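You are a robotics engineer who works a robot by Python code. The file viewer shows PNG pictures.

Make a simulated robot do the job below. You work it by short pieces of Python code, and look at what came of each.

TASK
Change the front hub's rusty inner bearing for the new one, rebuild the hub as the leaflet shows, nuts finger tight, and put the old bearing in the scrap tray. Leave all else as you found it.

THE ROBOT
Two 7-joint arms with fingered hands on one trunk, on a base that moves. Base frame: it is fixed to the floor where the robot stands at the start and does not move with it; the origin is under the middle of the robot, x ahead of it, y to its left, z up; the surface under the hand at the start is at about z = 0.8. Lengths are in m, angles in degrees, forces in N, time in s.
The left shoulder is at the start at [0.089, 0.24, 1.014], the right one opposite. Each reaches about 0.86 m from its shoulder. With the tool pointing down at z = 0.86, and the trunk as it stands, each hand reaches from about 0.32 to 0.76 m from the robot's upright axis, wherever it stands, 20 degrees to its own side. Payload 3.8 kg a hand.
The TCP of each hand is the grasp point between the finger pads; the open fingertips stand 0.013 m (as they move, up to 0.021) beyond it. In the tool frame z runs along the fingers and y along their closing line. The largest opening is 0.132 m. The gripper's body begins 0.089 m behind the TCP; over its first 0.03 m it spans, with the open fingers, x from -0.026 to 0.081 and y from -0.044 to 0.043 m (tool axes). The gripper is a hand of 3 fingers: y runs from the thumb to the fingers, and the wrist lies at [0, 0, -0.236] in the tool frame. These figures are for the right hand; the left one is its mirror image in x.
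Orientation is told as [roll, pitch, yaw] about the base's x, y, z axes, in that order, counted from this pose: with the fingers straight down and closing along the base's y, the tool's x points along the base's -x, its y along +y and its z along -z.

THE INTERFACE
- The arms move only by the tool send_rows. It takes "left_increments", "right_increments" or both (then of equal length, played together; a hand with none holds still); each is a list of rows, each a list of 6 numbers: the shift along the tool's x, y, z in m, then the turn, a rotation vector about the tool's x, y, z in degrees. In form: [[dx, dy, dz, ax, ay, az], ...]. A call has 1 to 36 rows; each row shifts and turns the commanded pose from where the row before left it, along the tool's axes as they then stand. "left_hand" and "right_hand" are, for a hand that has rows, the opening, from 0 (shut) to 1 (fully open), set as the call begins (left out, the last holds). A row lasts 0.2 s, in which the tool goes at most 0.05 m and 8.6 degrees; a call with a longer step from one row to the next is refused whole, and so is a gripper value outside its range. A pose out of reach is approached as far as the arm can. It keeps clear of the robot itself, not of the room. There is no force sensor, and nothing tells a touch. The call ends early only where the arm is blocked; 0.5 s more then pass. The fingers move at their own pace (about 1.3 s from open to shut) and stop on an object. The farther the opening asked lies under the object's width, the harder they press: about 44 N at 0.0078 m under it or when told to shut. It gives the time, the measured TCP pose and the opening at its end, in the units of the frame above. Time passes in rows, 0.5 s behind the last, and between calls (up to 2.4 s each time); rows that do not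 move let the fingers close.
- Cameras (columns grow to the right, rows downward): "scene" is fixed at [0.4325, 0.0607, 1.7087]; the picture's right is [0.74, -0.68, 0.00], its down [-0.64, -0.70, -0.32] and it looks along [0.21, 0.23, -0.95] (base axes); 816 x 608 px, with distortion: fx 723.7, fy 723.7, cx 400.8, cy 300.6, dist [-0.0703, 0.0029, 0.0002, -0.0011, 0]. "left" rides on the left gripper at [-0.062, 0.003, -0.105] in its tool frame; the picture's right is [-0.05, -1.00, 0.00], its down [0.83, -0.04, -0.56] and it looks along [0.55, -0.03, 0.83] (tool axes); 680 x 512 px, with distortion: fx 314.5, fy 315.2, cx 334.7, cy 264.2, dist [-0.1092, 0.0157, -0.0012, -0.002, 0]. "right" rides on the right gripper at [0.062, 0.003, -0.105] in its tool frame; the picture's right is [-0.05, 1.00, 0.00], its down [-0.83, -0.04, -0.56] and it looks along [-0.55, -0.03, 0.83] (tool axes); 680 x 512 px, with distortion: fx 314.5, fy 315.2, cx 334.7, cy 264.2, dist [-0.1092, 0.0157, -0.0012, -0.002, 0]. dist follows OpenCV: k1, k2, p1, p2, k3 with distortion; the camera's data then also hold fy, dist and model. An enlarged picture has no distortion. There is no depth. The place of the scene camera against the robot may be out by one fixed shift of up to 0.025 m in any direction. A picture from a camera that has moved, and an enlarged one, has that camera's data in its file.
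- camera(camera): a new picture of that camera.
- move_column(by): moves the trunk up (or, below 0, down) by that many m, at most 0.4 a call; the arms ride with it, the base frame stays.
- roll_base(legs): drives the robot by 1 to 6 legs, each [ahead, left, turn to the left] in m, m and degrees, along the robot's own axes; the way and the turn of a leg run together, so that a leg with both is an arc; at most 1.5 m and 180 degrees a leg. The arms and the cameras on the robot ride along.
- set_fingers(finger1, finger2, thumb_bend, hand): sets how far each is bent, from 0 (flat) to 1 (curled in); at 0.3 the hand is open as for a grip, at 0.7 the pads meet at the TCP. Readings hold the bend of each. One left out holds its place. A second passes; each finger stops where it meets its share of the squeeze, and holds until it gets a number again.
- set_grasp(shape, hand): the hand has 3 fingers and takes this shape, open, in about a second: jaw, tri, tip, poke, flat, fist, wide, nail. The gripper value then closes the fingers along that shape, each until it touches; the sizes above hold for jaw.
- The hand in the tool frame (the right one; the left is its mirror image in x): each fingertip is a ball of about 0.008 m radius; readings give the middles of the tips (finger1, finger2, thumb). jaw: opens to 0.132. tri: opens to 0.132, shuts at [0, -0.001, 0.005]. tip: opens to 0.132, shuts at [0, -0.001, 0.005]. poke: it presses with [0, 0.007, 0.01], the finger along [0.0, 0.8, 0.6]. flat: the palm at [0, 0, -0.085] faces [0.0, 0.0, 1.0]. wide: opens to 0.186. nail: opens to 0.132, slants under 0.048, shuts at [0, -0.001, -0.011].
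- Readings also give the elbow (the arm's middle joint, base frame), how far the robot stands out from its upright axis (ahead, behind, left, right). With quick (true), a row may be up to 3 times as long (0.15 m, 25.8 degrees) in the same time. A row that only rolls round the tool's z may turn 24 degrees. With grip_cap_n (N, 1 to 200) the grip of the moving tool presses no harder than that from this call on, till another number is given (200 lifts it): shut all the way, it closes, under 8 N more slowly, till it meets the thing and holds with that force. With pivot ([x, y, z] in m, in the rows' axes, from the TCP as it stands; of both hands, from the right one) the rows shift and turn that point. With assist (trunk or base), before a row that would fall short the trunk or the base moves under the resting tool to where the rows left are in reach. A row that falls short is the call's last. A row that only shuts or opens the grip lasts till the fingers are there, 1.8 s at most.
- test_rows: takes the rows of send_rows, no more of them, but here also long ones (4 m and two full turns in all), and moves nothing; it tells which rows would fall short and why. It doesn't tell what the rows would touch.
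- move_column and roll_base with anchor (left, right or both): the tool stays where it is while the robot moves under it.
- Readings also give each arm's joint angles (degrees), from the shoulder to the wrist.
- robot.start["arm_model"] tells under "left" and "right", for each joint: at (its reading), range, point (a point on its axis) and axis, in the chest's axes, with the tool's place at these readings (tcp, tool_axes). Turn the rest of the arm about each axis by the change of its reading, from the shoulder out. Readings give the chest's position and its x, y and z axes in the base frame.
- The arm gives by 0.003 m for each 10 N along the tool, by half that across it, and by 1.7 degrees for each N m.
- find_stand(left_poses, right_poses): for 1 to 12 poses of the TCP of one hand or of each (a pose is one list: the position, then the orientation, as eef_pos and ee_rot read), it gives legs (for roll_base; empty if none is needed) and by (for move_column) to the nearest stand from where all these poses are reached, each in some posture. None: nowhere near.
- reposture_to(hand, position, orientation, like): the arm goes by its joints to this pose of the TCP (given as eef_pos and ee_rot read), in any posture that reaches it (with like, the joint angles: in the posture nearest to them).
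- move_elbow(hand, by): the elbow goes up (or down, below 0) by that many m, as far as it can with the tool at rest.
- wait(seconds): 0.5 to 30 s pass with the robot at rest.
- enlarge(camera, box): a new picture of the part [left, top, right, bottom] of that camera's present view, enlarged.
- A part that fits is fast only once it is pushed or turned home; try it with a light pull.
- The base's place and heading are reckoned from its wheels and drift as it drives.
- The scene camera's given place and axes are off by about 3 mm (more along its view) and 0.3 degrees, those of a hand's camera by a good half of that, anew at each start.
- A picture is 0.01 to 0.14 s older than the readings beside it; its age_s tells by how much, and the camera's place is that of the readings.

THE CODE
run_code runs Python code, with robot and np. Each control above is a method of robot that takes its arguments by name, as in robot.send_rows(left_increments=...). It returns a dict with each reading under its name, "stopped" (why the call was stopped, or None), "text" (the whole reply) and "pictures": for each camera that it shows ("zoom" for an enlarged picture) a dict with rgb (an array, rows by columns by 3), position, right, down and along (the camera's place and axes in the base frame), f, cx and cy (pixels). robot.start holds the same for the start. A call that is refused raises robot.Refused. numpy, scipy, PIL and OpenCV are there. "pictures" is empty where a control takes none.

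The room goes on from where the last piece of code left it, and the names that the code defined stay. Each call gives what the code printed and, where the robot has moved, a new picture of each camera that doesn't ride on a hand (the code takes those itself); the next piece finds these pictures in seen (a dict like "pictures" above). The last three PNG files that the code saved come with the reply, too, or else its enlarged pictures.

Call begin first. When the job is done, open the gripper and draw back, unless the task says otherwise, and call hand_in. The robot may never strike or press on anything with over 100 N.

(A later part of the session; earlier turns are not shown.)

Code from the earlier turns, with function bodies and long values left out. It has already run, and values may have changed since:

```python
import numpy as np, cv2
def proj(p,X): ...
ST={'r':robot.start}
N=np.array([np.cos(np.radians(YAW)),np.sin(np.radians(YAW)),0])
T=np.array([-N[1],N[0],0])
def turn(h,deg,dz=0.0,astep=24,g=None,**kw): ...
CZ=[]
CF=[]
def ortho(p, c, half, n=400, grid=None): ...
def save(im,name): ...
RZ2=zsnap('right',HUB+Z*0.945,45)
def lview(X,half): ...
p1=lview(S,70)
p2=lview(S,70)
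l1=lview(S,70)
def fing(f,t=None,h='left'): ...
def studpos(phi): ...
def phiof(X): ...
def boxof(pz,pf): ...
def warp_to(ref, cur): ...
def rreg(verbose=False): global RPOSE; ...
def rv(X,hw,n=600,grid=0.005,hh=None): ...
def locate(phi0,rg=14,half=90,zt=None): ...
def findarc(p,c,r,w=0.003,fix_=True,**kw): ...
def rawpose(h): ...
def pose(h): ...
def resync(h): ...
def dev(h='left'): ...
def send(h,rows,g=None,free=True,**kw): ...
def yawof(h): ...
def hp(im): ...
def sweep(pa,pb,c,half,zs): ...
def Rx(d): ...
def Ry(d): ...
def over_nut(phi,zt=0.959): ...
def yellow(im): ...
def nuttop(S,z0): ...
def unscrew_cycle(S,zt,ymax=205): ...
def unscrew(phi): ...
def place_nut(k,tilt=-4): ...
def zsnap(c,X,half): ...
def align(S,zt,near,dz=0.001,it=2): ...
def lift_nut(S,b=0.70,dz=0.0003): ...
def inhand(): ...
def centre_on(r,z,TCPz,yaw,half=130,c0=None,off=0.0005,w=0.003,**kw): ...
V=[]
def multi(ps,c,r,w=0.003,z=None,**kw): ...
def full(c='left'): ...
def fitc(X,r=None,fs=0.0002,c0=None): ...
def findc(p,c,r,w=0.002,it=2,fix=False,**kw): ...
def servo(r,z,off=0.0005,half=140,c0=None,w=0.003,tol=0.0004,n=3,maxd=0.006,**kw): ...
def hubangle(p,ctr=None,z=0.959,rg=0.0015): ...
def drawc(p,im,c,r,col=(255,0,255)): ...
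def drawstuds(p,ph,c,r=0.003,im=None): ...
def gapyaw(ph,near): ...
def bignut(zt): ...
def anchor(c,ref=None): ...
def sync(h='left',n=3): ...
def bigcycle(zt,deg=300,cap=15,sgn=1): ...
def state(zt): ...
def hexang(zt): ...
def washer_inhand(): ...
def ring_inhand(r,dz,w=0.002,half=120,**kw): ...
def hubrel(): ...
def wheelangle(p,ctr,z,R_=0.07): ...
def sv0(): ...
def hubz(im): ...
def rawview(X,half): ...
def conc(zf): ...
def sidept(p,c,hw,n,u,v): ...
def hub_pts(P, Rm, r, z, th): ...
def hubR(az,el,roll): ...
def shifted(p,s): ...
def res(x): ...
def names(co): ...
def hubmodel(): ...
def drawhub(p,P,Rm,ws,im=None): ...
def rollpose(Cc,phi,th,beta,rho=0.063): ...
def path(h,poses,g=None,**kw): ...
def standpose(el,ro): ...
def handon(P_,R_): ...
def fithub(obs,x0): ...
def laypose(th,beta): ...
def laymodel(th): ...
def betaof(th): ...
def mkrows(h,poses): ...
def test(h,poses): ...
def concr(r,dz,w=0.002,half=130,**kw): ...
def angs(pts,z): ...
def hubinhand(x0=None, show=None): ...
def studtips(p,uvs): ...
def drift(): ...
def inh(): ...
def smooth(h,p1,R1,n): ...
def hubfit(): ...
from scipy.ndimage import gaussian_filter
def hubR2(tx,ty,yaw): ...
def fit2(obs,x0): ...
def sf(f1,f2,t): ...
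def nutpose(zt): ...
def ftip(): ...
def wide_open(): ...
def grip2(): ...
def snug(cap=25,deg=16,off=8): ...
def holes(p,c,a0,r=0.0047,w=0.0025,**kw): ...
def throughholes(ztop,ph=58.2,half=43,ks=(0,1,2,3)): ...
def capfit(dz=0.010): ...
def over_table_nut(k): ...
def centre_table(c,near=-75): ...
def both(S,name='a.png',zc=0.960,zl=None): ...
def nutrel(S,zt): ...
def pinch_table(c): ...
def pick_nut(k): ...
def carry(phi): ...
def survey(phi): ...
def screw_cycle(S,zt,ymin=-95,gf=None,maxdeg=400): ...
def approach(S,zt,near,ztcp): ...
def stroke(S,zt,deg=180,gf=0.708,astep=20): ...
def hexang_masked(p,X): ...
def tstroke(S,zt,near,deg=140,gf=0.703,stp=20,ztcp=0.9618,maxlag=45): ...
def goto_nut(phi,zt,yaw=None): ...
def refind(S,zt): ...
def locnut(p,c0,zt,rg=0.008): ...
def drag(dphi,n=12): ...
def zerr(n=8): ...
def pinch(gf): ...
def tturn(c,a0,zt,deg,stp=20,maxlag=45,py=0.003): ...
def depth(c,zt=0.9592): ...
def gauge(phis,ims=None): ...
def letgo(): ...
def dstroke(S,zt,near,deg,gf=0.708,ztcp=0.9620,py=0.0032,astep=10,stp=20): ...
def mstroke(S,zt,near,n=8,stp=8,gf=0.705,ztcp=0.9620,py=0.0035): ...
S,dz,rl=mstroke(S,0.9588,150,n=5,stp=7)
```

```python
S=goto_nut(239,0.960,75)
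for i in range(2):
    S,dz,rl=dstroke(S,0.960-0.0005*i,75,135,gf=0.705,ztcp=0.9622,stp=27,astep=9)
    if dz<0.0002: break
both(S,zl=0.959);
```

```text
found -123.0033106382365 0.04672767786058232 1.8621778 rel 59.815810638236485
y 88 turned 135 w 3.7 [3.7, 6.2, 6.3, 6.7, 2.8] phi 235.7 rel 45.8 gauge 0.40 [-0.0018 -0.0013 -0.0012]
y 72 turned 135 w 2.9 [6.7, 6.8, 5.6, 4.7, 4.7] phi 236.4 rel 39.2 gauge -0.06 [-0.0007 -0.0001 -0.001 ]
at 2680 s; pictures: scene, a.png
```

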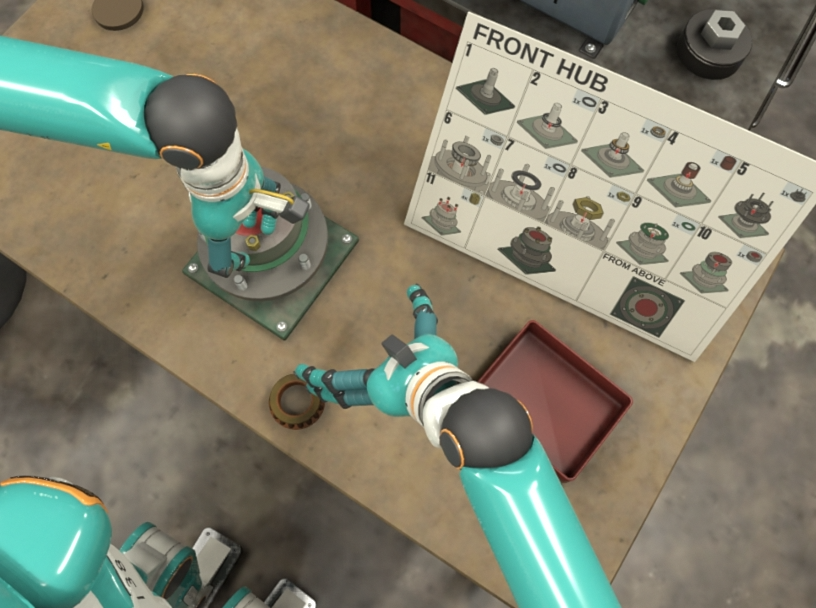

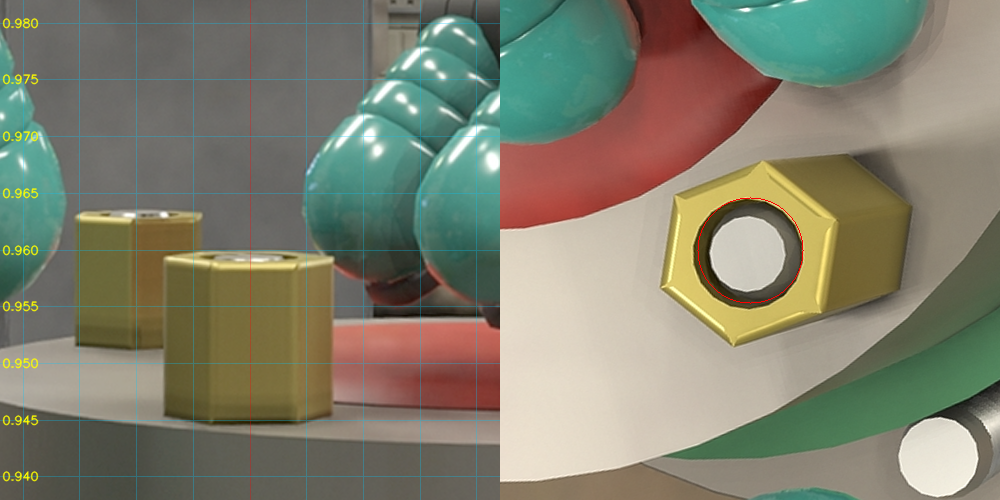

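```python
S,dz,rl=mstroke(S,0.959,-20,n=9,stp=10)
```

```text
y 8 turned 90 [6.7, 5.7, 5.8, 3.8, 7.7, 9.4, 5.3, 5.7, 7.2] rel0 37.9 phi 237.3 rel 54.7 gauge -0.19
at 2698 s; pictures: scene, b.png
```

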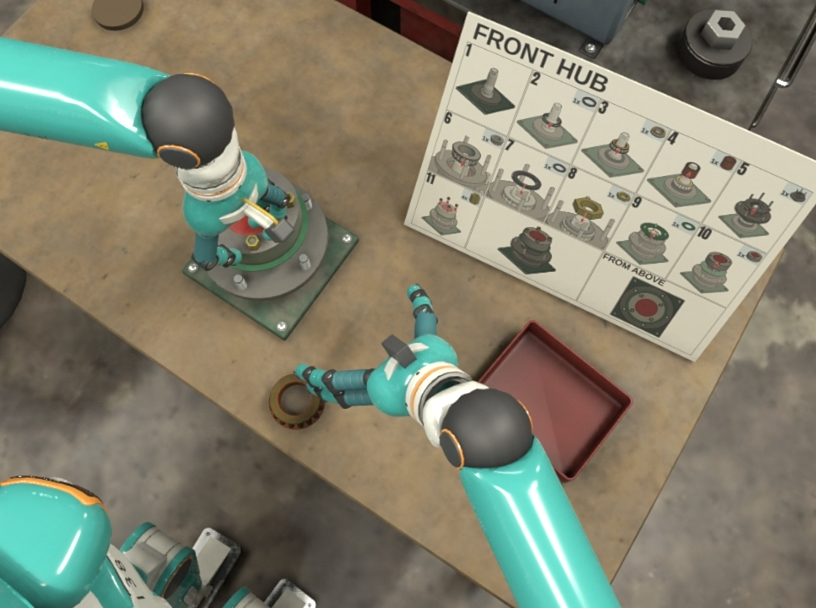

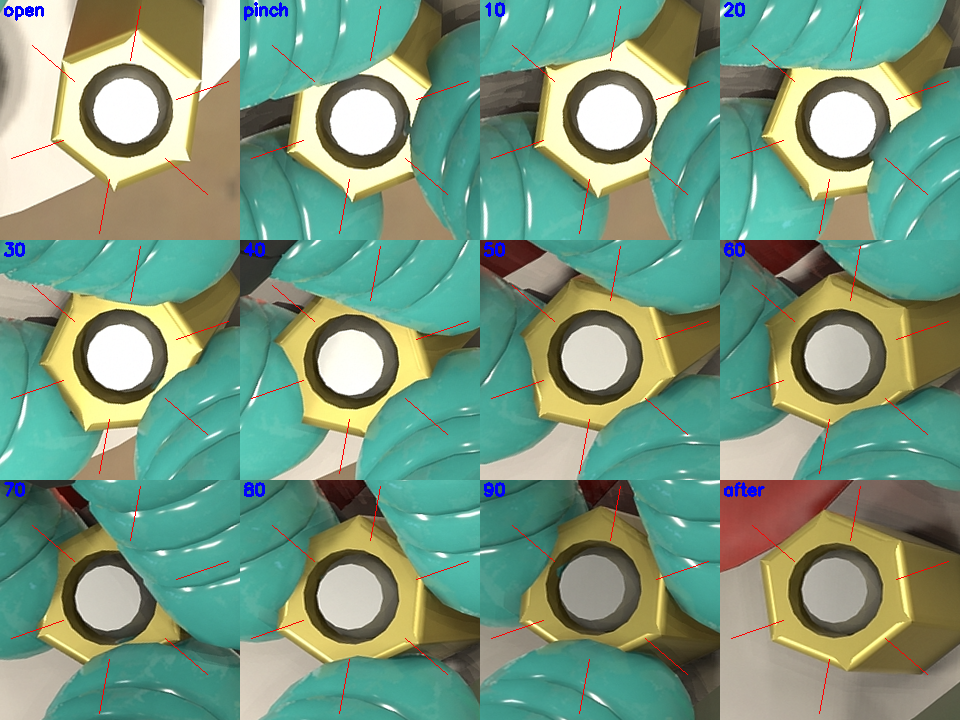

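```python
S,dz,rl=mstroke(S,0.959,-33,n=7,stp=8,gf=0.707)
```

```text
y -37 turned 56 [5.7, 6.4, 6.3, 6.4, 7.3, 7.4, 6.5] rel0 56.8 phi 236.6 rel 1.9 gauge -0.18
at 2711 s; pictures: scene, b.png
```

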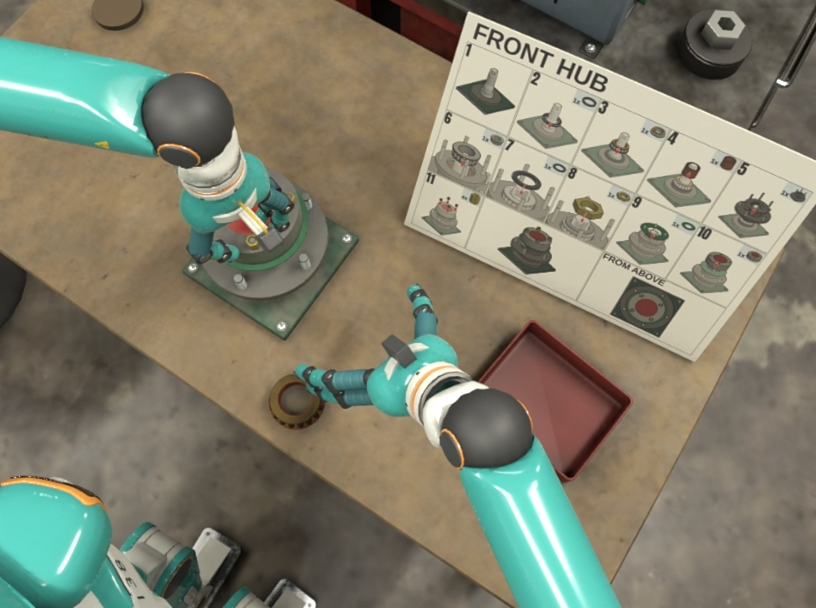

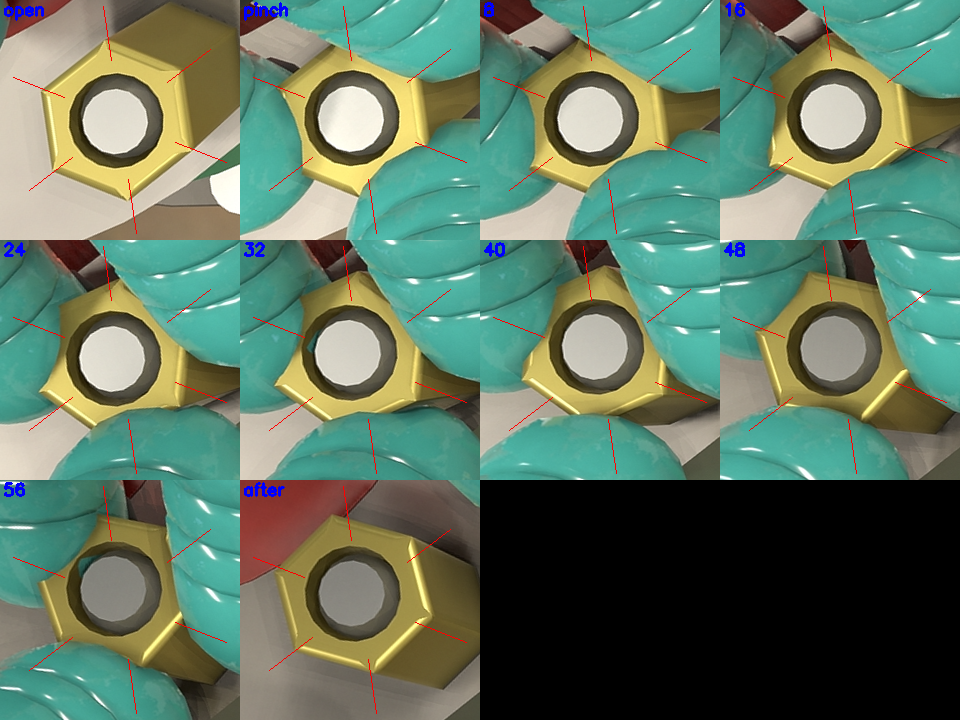

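```python
S,dz,rl=mstroke(S,0.959,-33,n=6,stp=6,gf=0.712,ztcp=0.9618)
```

```text
y -31 turned 36 [4.8, 4.8, 4.8, 4.8, 6.8, 6.4] rel0 2.3 phi 237.1 rel 30.5 gauge -0.25
at 2725 s; pictures: scene, b.png
```

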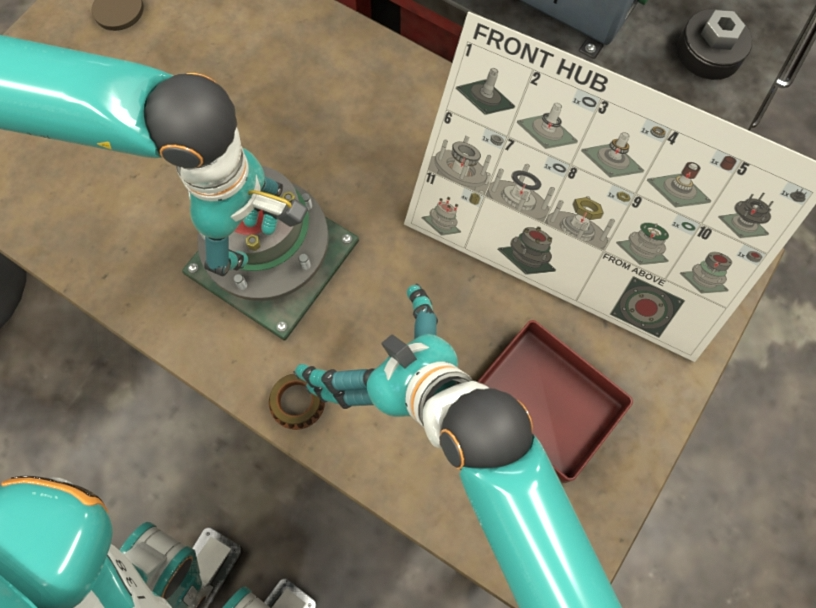

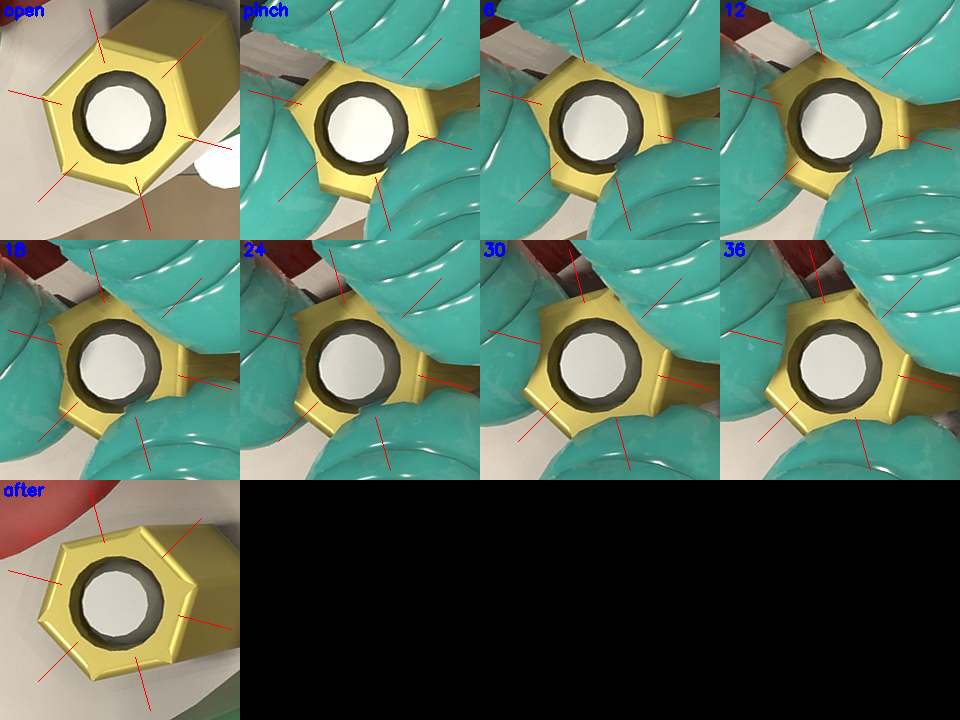

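```python
S,dz,rl=mstroke(S,0.959,-3,n=6,stp=6,gf=0.712,ztcp=0.9620)
```

```text
y -4 turned 36 [6.6, 5.6, 5.6, 5.8, 5.8, 5.7] rel0 28.2 phi 236.8 rel 8.5 gauge -0.31
at 2742 s; pictures: scene, b.png
```

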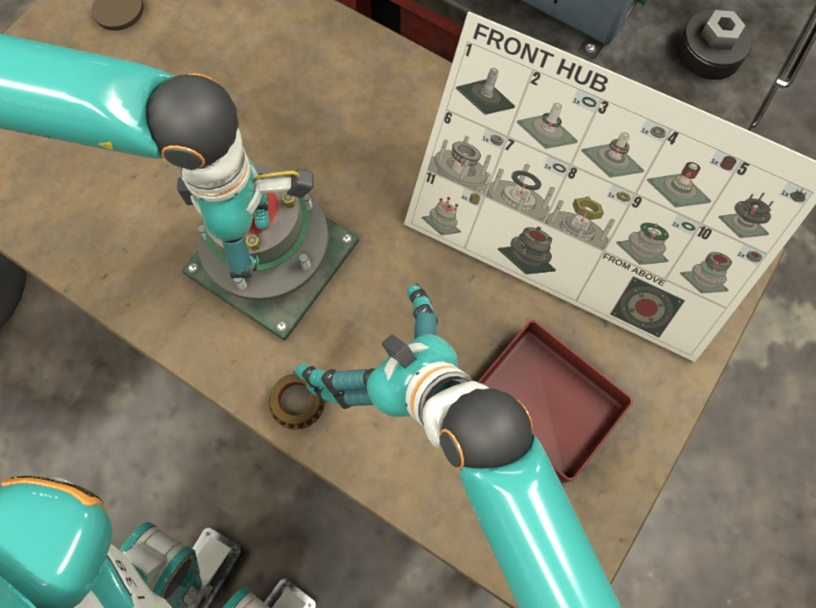

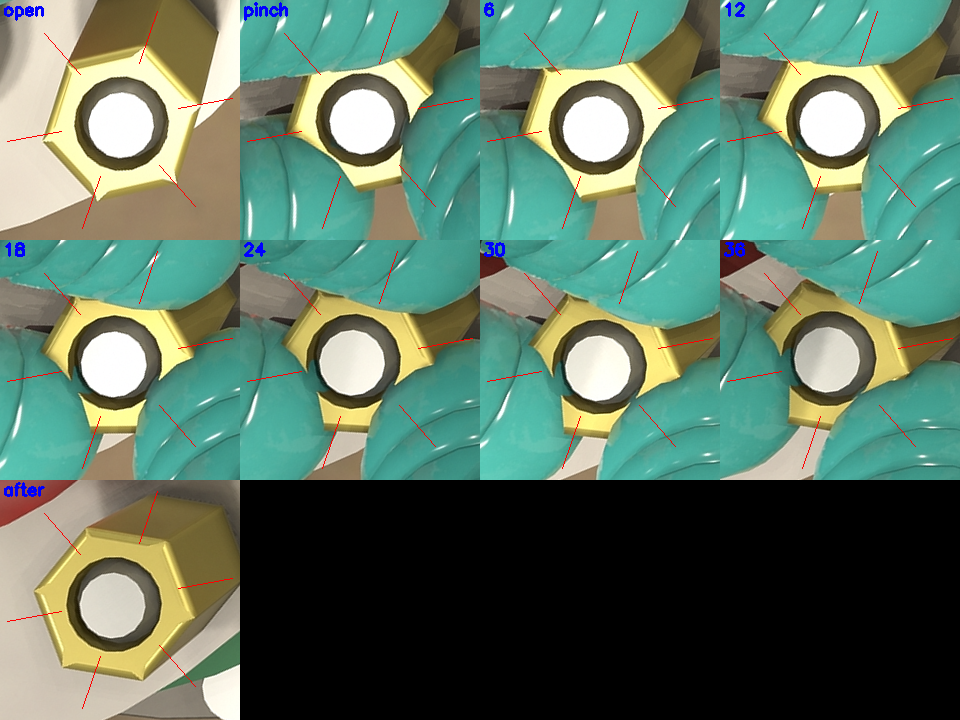

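```python
S,dz,rl=mstroke(S,0.9588,95,n=5,stp=6,gf=0.712,ztcp=0.9620)
```

```text
y 95 turned 30 [6.3, 6.2, 6.2, 7.8, 2.2] rel0 7.2 phi 236.6 rel 0.2 gauge -0.34
at 2753 s; pictures: scene, b.png
```

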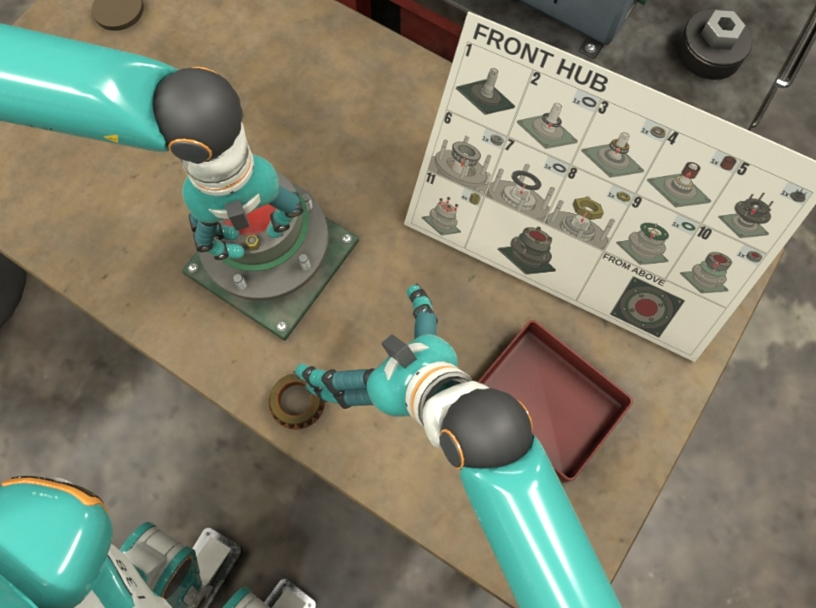

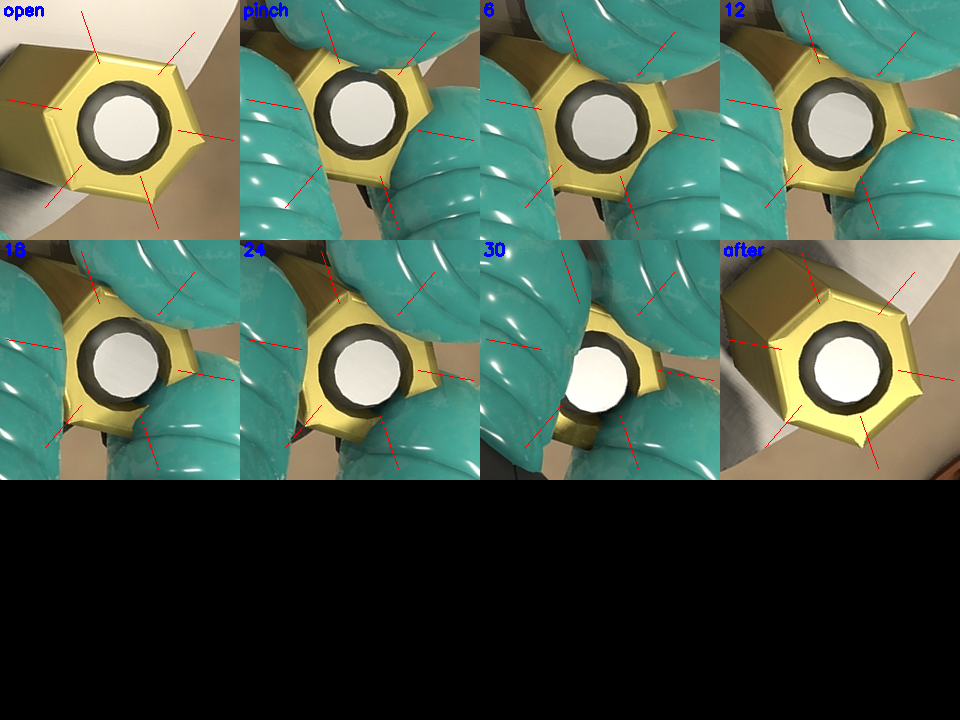

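```python
import os,glob
fs=sorted(glob.glob('*.png')); print(os.getcwd(),len(fs),fs[:40])
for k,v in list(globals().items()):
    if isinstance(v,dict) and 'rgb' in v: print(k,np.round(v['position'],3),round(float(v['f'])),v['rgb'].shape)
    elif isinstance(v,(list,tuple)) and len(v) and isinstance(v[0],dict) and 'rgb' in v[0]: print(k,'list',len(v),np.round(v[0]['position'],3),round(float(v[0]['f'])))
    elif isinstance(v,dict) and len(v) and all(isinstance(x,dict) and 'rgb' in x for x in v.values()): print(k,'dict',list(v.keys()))
```

```text
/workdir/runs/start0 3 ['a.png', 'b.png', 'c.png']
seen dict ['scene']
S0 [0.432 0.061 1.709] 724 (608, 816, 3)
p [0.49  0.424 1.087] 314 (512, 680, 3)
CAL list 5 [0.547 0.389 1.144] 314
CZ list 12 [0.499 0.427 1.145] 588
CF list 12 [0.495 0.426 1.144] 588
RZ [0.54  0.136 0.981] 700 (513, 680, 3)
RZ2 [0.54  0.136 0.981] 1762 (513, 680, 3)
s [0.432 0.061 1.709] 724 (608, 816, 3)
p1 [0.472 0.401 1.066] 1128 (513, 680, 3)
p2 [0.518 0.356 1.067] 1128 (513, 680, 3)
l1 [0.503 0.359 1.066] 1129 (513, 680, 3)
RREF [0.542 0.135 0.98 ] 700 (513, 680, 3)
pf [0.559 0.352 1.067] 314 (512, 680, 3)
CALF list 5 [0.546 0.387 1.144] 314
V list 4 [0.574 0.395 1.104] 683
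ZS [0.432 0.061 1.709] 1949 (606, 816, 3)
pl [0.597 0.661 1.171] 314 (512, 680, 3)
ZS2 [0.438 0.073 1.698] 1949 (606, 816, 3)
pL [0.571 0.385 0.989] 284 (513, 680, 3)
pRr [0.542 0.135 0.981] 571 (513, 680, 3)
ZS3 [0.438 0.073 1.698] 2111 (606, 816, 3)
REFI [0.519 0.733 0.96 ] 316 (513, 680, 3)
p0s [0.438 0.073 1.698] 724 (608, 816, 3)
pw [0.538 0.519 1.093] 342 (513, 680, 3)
at 2753 s; pictures: none, as the robot has not moved
```

```python
ims=[cv2.resize(q['rgb'],(340,256)) for q in CZ+V]
save(np.vstack([np.hstack(ims[i:i+4]) for i in range(0,16,4)]),'a.png')
save(np.vstack([np.hstack([p1['rgb'],p2['rgb']]),np.hstack([l1['rgb'],RZ2['rgb']])]),'b.png')
```

```text
at 2753 s; pictures: a.png, b.png
```

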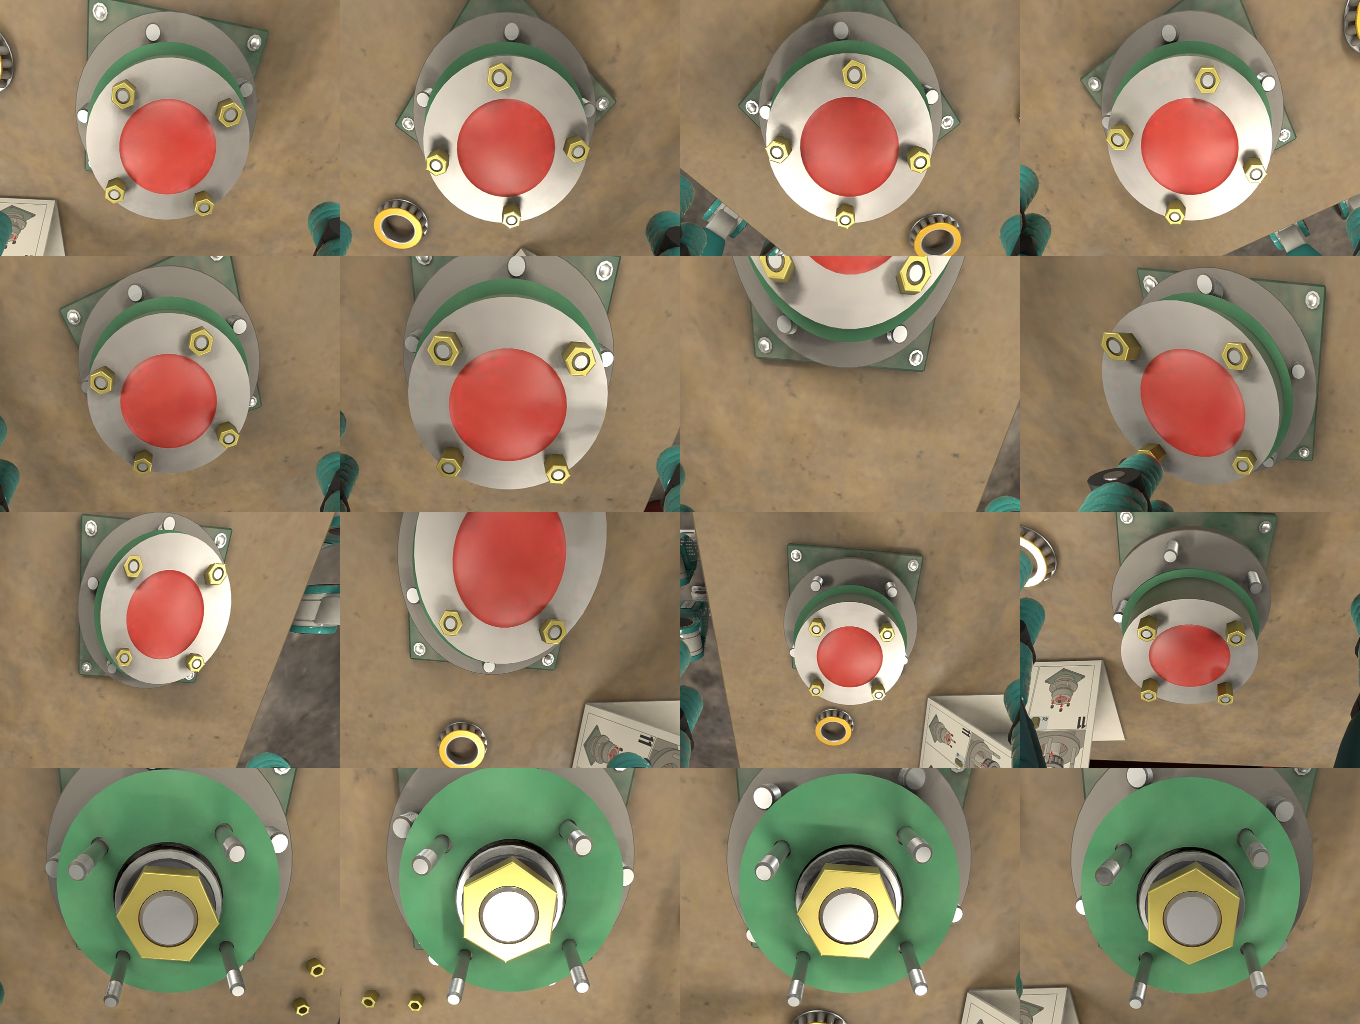

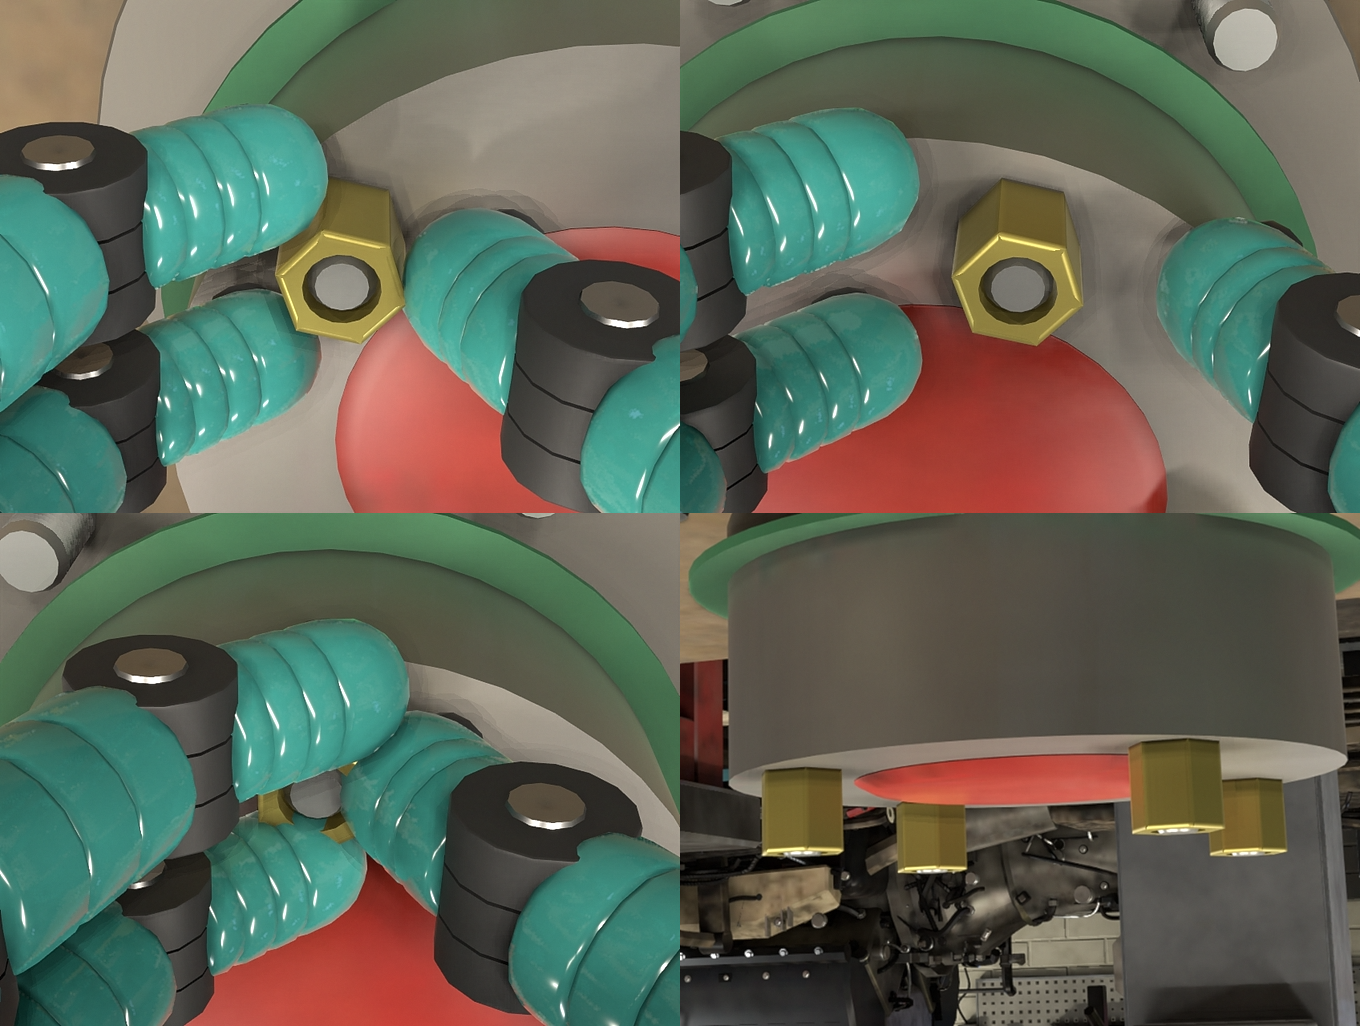

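```python
from scipy.ndimage import map_coordinates
def depth_p(p,c,zt=0.959,rg=0.004):
    c,ang,sc=locnut(p,c,zt,rg=rg)
    n=481; half=0.006; im=ortho(p,np.r_[c[:2],zt],half,n); L=gaussian_filter((im[...,0].astype(float)+im[...,1])/2,1.5); pp=2*half/(n-1)
    def ringfit(r0,r1,sign):
        cx,cy=0,0
        for it in range(3):
            A=np.radians(np.arange(0,360,6)); rr=np.arange(r0,r1,pp/2); pts=[]
            for a in A:
                v=map_coordinates(L,[n//2+(cy+rr*np.sin(a))/pp,n//2+(cx+rr*np.cos(a))/pp],order=1); g=np.gradient(v)*sign; k=g.argmax(); pts.append((cx+rr[k]*np.cos(a),cy+rr[k]*np.sin(a)))
            P=np.array(pts); w=np.ones(len(P),bool)
            for j in range(3):
                s=np.linalg.lstsq(np.c_[2*P[w],np.ones(w.sum())],(P[w]**2).sum(1),rcond=None)[0]; r=np.sqrt(s[2]+s[0]**2+s[1]**2); e=np.abs(np.linalg.norm(P-s[:2],axis=1)-r); w=e<max(2.5*np.median(e),0.00004)
            cx,cy=s[:2]
        return np.array([cx,cy]),r
    ch,rh=ringfit(0.0038,0.0049,1); cs,rs=ringfit(0.0022,0.0037,-1)
    d=(cs-ch); dw=-d[0]*T-d[1]*N; v=np.array(p['position'])-np.r_[c[:2],zt]; h=np.r_[v[:2],0]; tn=np.linalg.norm(h)/v[2]
    return (dw@h)/np.linalg.norm(h)/tn,tn,sc,c,ang
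res={}
for i,q in enumerate(CF):
    for ph in [58.2,148.2,238.2,328.2]:
        uv=proj(q,studpos(ph)[None])[0]
        if not(30<uv[0]<650 and 30<uv[1]<480): continue
        dz,tn,sc,c,ang=depth_p(q,studpos(ph))
        if tn>0.45 and sc>0.8: res.setdefault(ph,[]).append((round(dz*1000,2),round(tn,2),round((ang-phiof(c))%60)))
for k,v in res.items(): print(k,v,np.median([x[0] for x in v]))
for q in [p1,p2]:
    print([ (round(x[0]*1000,2),round(x[1],2),round(x[2],2)) for x in [depth_p(q,studpos(238.2),rg=0.008)]])
```

```text
328.2 [(np.float64(-0.41), np.float64(0.54), 13), (np.float64(-0.41), np.float64(0.58), 18), (np.float64(-0.33), np.float64(0.61), 16), (np.float64(-0.19), np.float64(0.61), 15), (np.float64(-0.39), np.float64(1.13), 16)] -0.39
238.2 [(np.float64(-0.4), np.float64(0.55), 49), (np.float64(-0.33), np.float64(0.45), 42), (np.float64(-0.37), np.float64(0.6), 46), (np.float64(-0.38), np.float64(0.77), 44)] -0.375
148.2 [(np.float64(-0.39), np.float64(0.6), 11), (np.float64(-0.42), np.float64(0.53), 15), (np.float64(-0.38), np.float64(0.7), 14), (np.float64(-0.38), np.float64(0.78), 16)] -0.385
58.2 [(np.float64(-0.37), np.float64(0.69), 45), (np.float64(-0.42), np.float64(1.14), 45)] -0.395
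[(np.float64(0.53), np.float64(0.6), np.float32(1.1))]
[(np.float64(0.54), np.float64(0.6), np.float32(0.92))]
at 2753 s; pictures: none, as the robot has not moved
```

```python
S,dz,rl=mstroke(S,0.9588,-33,n=5,stp=6,gf=0.715,ztcp=0.9618)
```

```text
y -33 turned 30 [6.1, 6.6, 7.0, 7.4, 0.0] rel0 59.4 phi 237.6 rel 0.2 gauge -0.33
at 2768 s; pictures: scene, b.png
```

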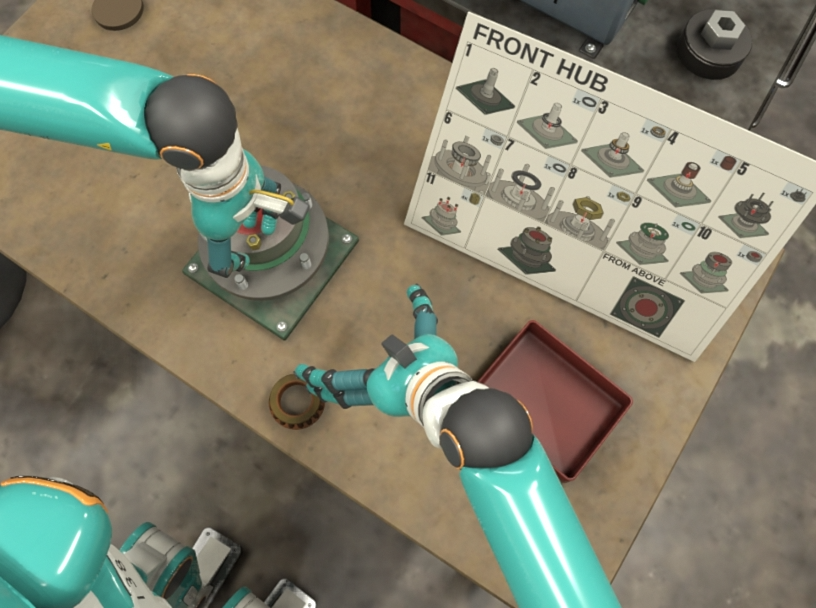

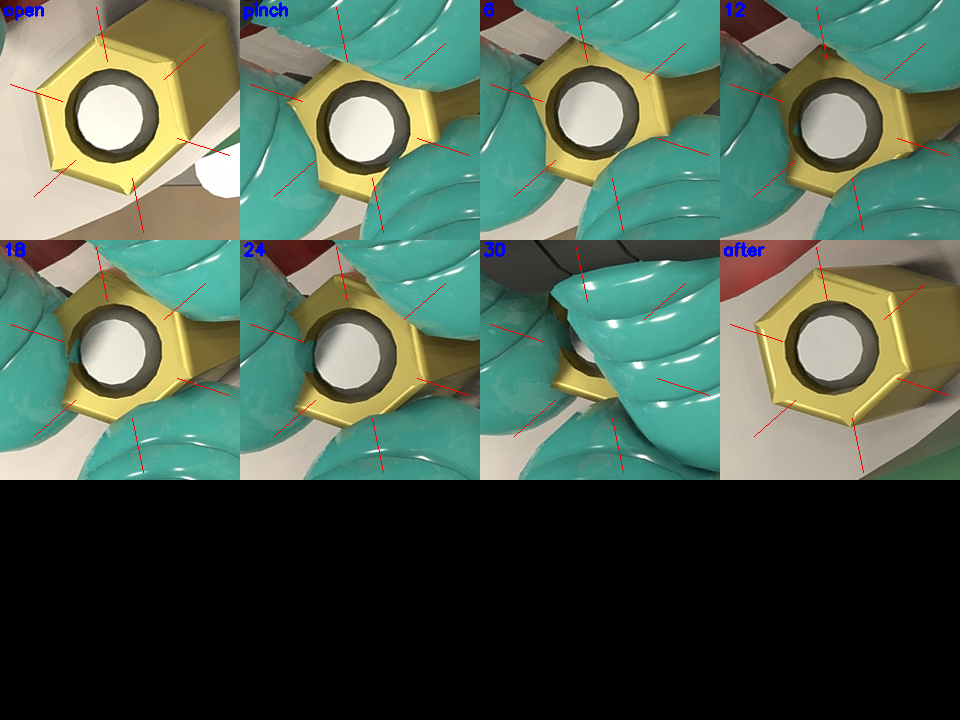

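```python
S,dz,rl=mstroke(S,0.9588,-33,n=4,stp=5.5,gf=0.713,ztcp=0.9618)
```

```text
y -32 turned 22 [6.6, 5.5, 6.3, 5.9] rel0 59.0 phi 237.7 rel 59.3 gauge -0.34
at 2784 s; pictures: scene, b.png
```

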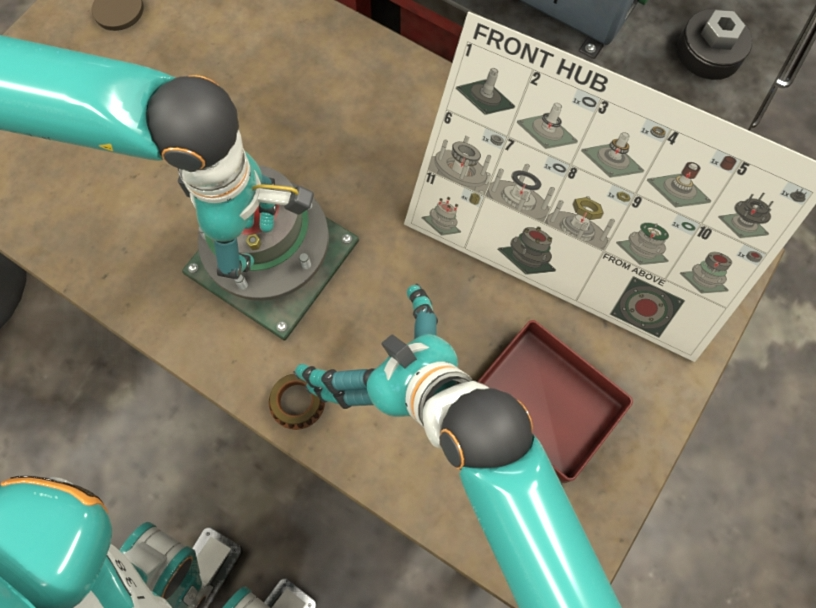

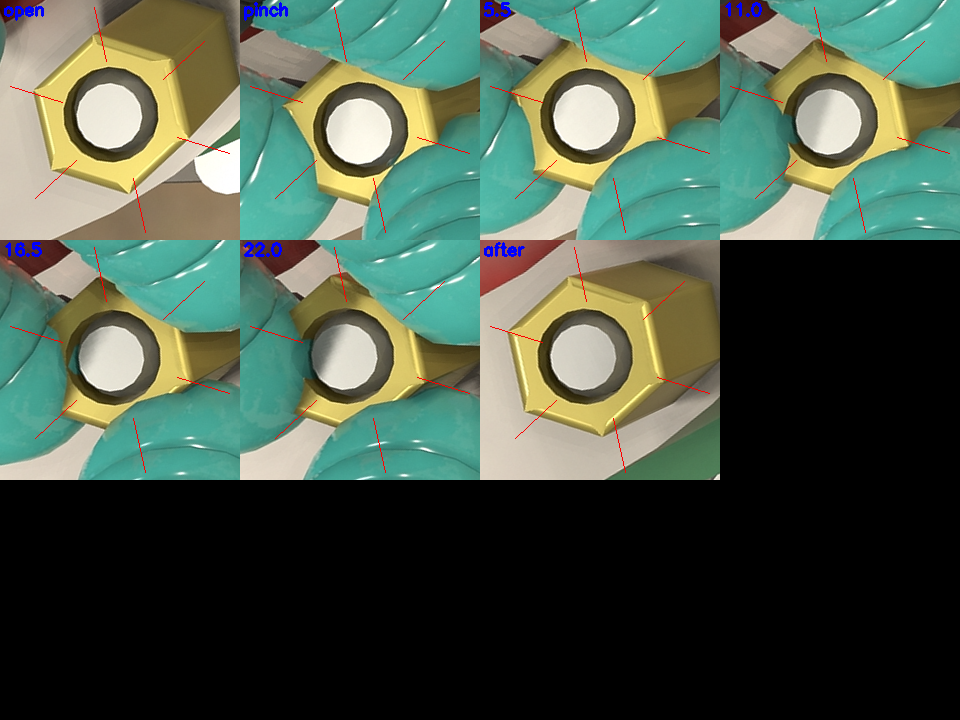

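```python
S=goto_nut(148,0.9588,-30)
S,dz,rl=mstroke(S,0.9588,-30,n=6,stp=6.5,gf=0.712,ztcp=0.9620)
```

```text
found 145.44375500673362 0.04552045362475576 1.5399785 rel 33.056244993266375
y -28 turned 32 [3.6, 3.6, 2.8, 5.4, 1.8] rel0 32.1 phi 144.5 rel 23.1 gauge -0.36
at 2800 s; pictures: scene, b.png
```

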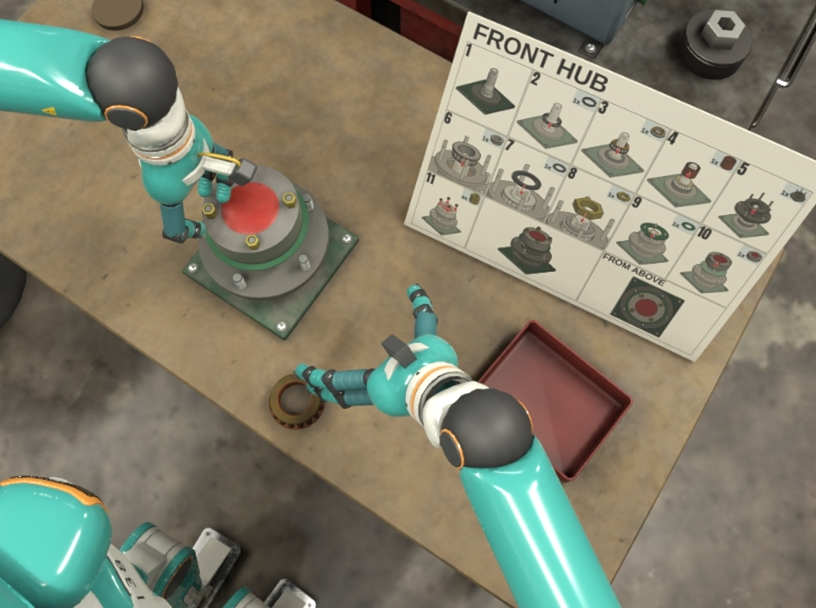

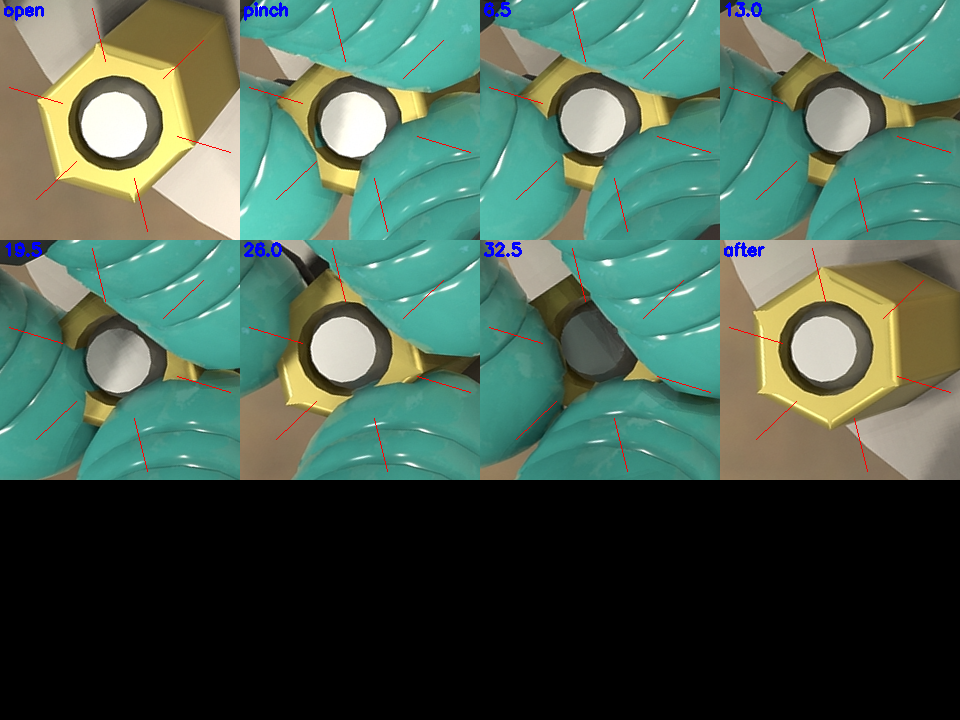

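```python
S,dz,rl=mstroke(S,0.9588,137,n=5,stp=6,gf=0.708,ztcp=0.9618)
```

```text
y 139 turned 30 [6.7, 6.1, 6.1, 6.7, 6.5] rel0 25.4 phi 144.8 rel 21.7 gauge -0.34
at 2812 s; pictures: scene, b.png
```

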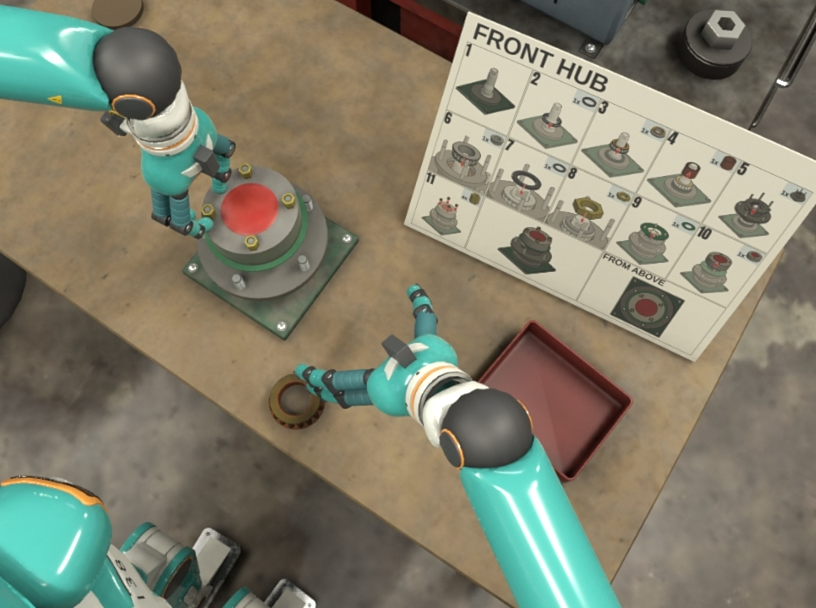

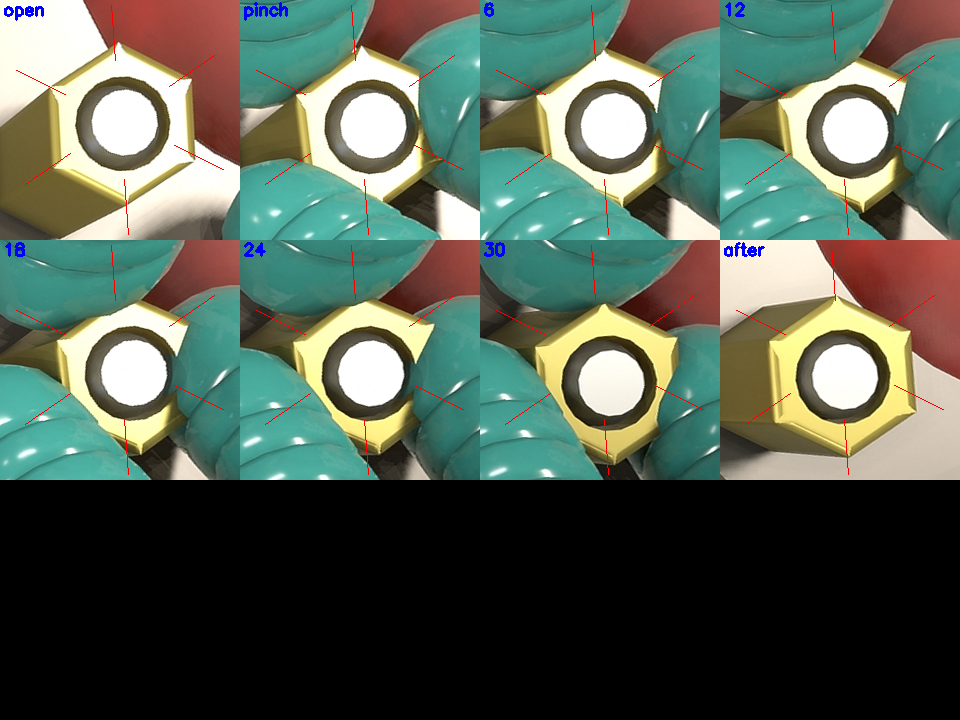

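```python
S=goto_nut(56,0.9588,155)
S,dz,rl=mstroke(S,0.9588,155,n=4,stp=6,gf=0.713,ztcp=0.9618); import shutil; shutil.copy('b.png','a.png')
S=goto_nut(326,0.9588,85)
S,dz,rl=mstroke(S,0.9588,85,n=4,stp=6.5,gf=0.712,ztcp=0.9618)
```

```text
found 56.13359002726931 0.04673619865101256 1.609946 rel 9.678909972730693
y 156 turned 24 [6.5, 6.9, 7.2, 6.7] rel0 9.1 phi 56.8 rel 4.7 gauge -0.30
found -34.04254039733369 0.045651597703751816 1.6571442 rel 32.16754039733368
y 90 turned 26 [2.6, 4.0, 3.8, 5.2] rel0 35.3 phi 324.7 rel 35.3 gauge -0.33
at 2848 s; pictures: scene, a.png, b.png
```

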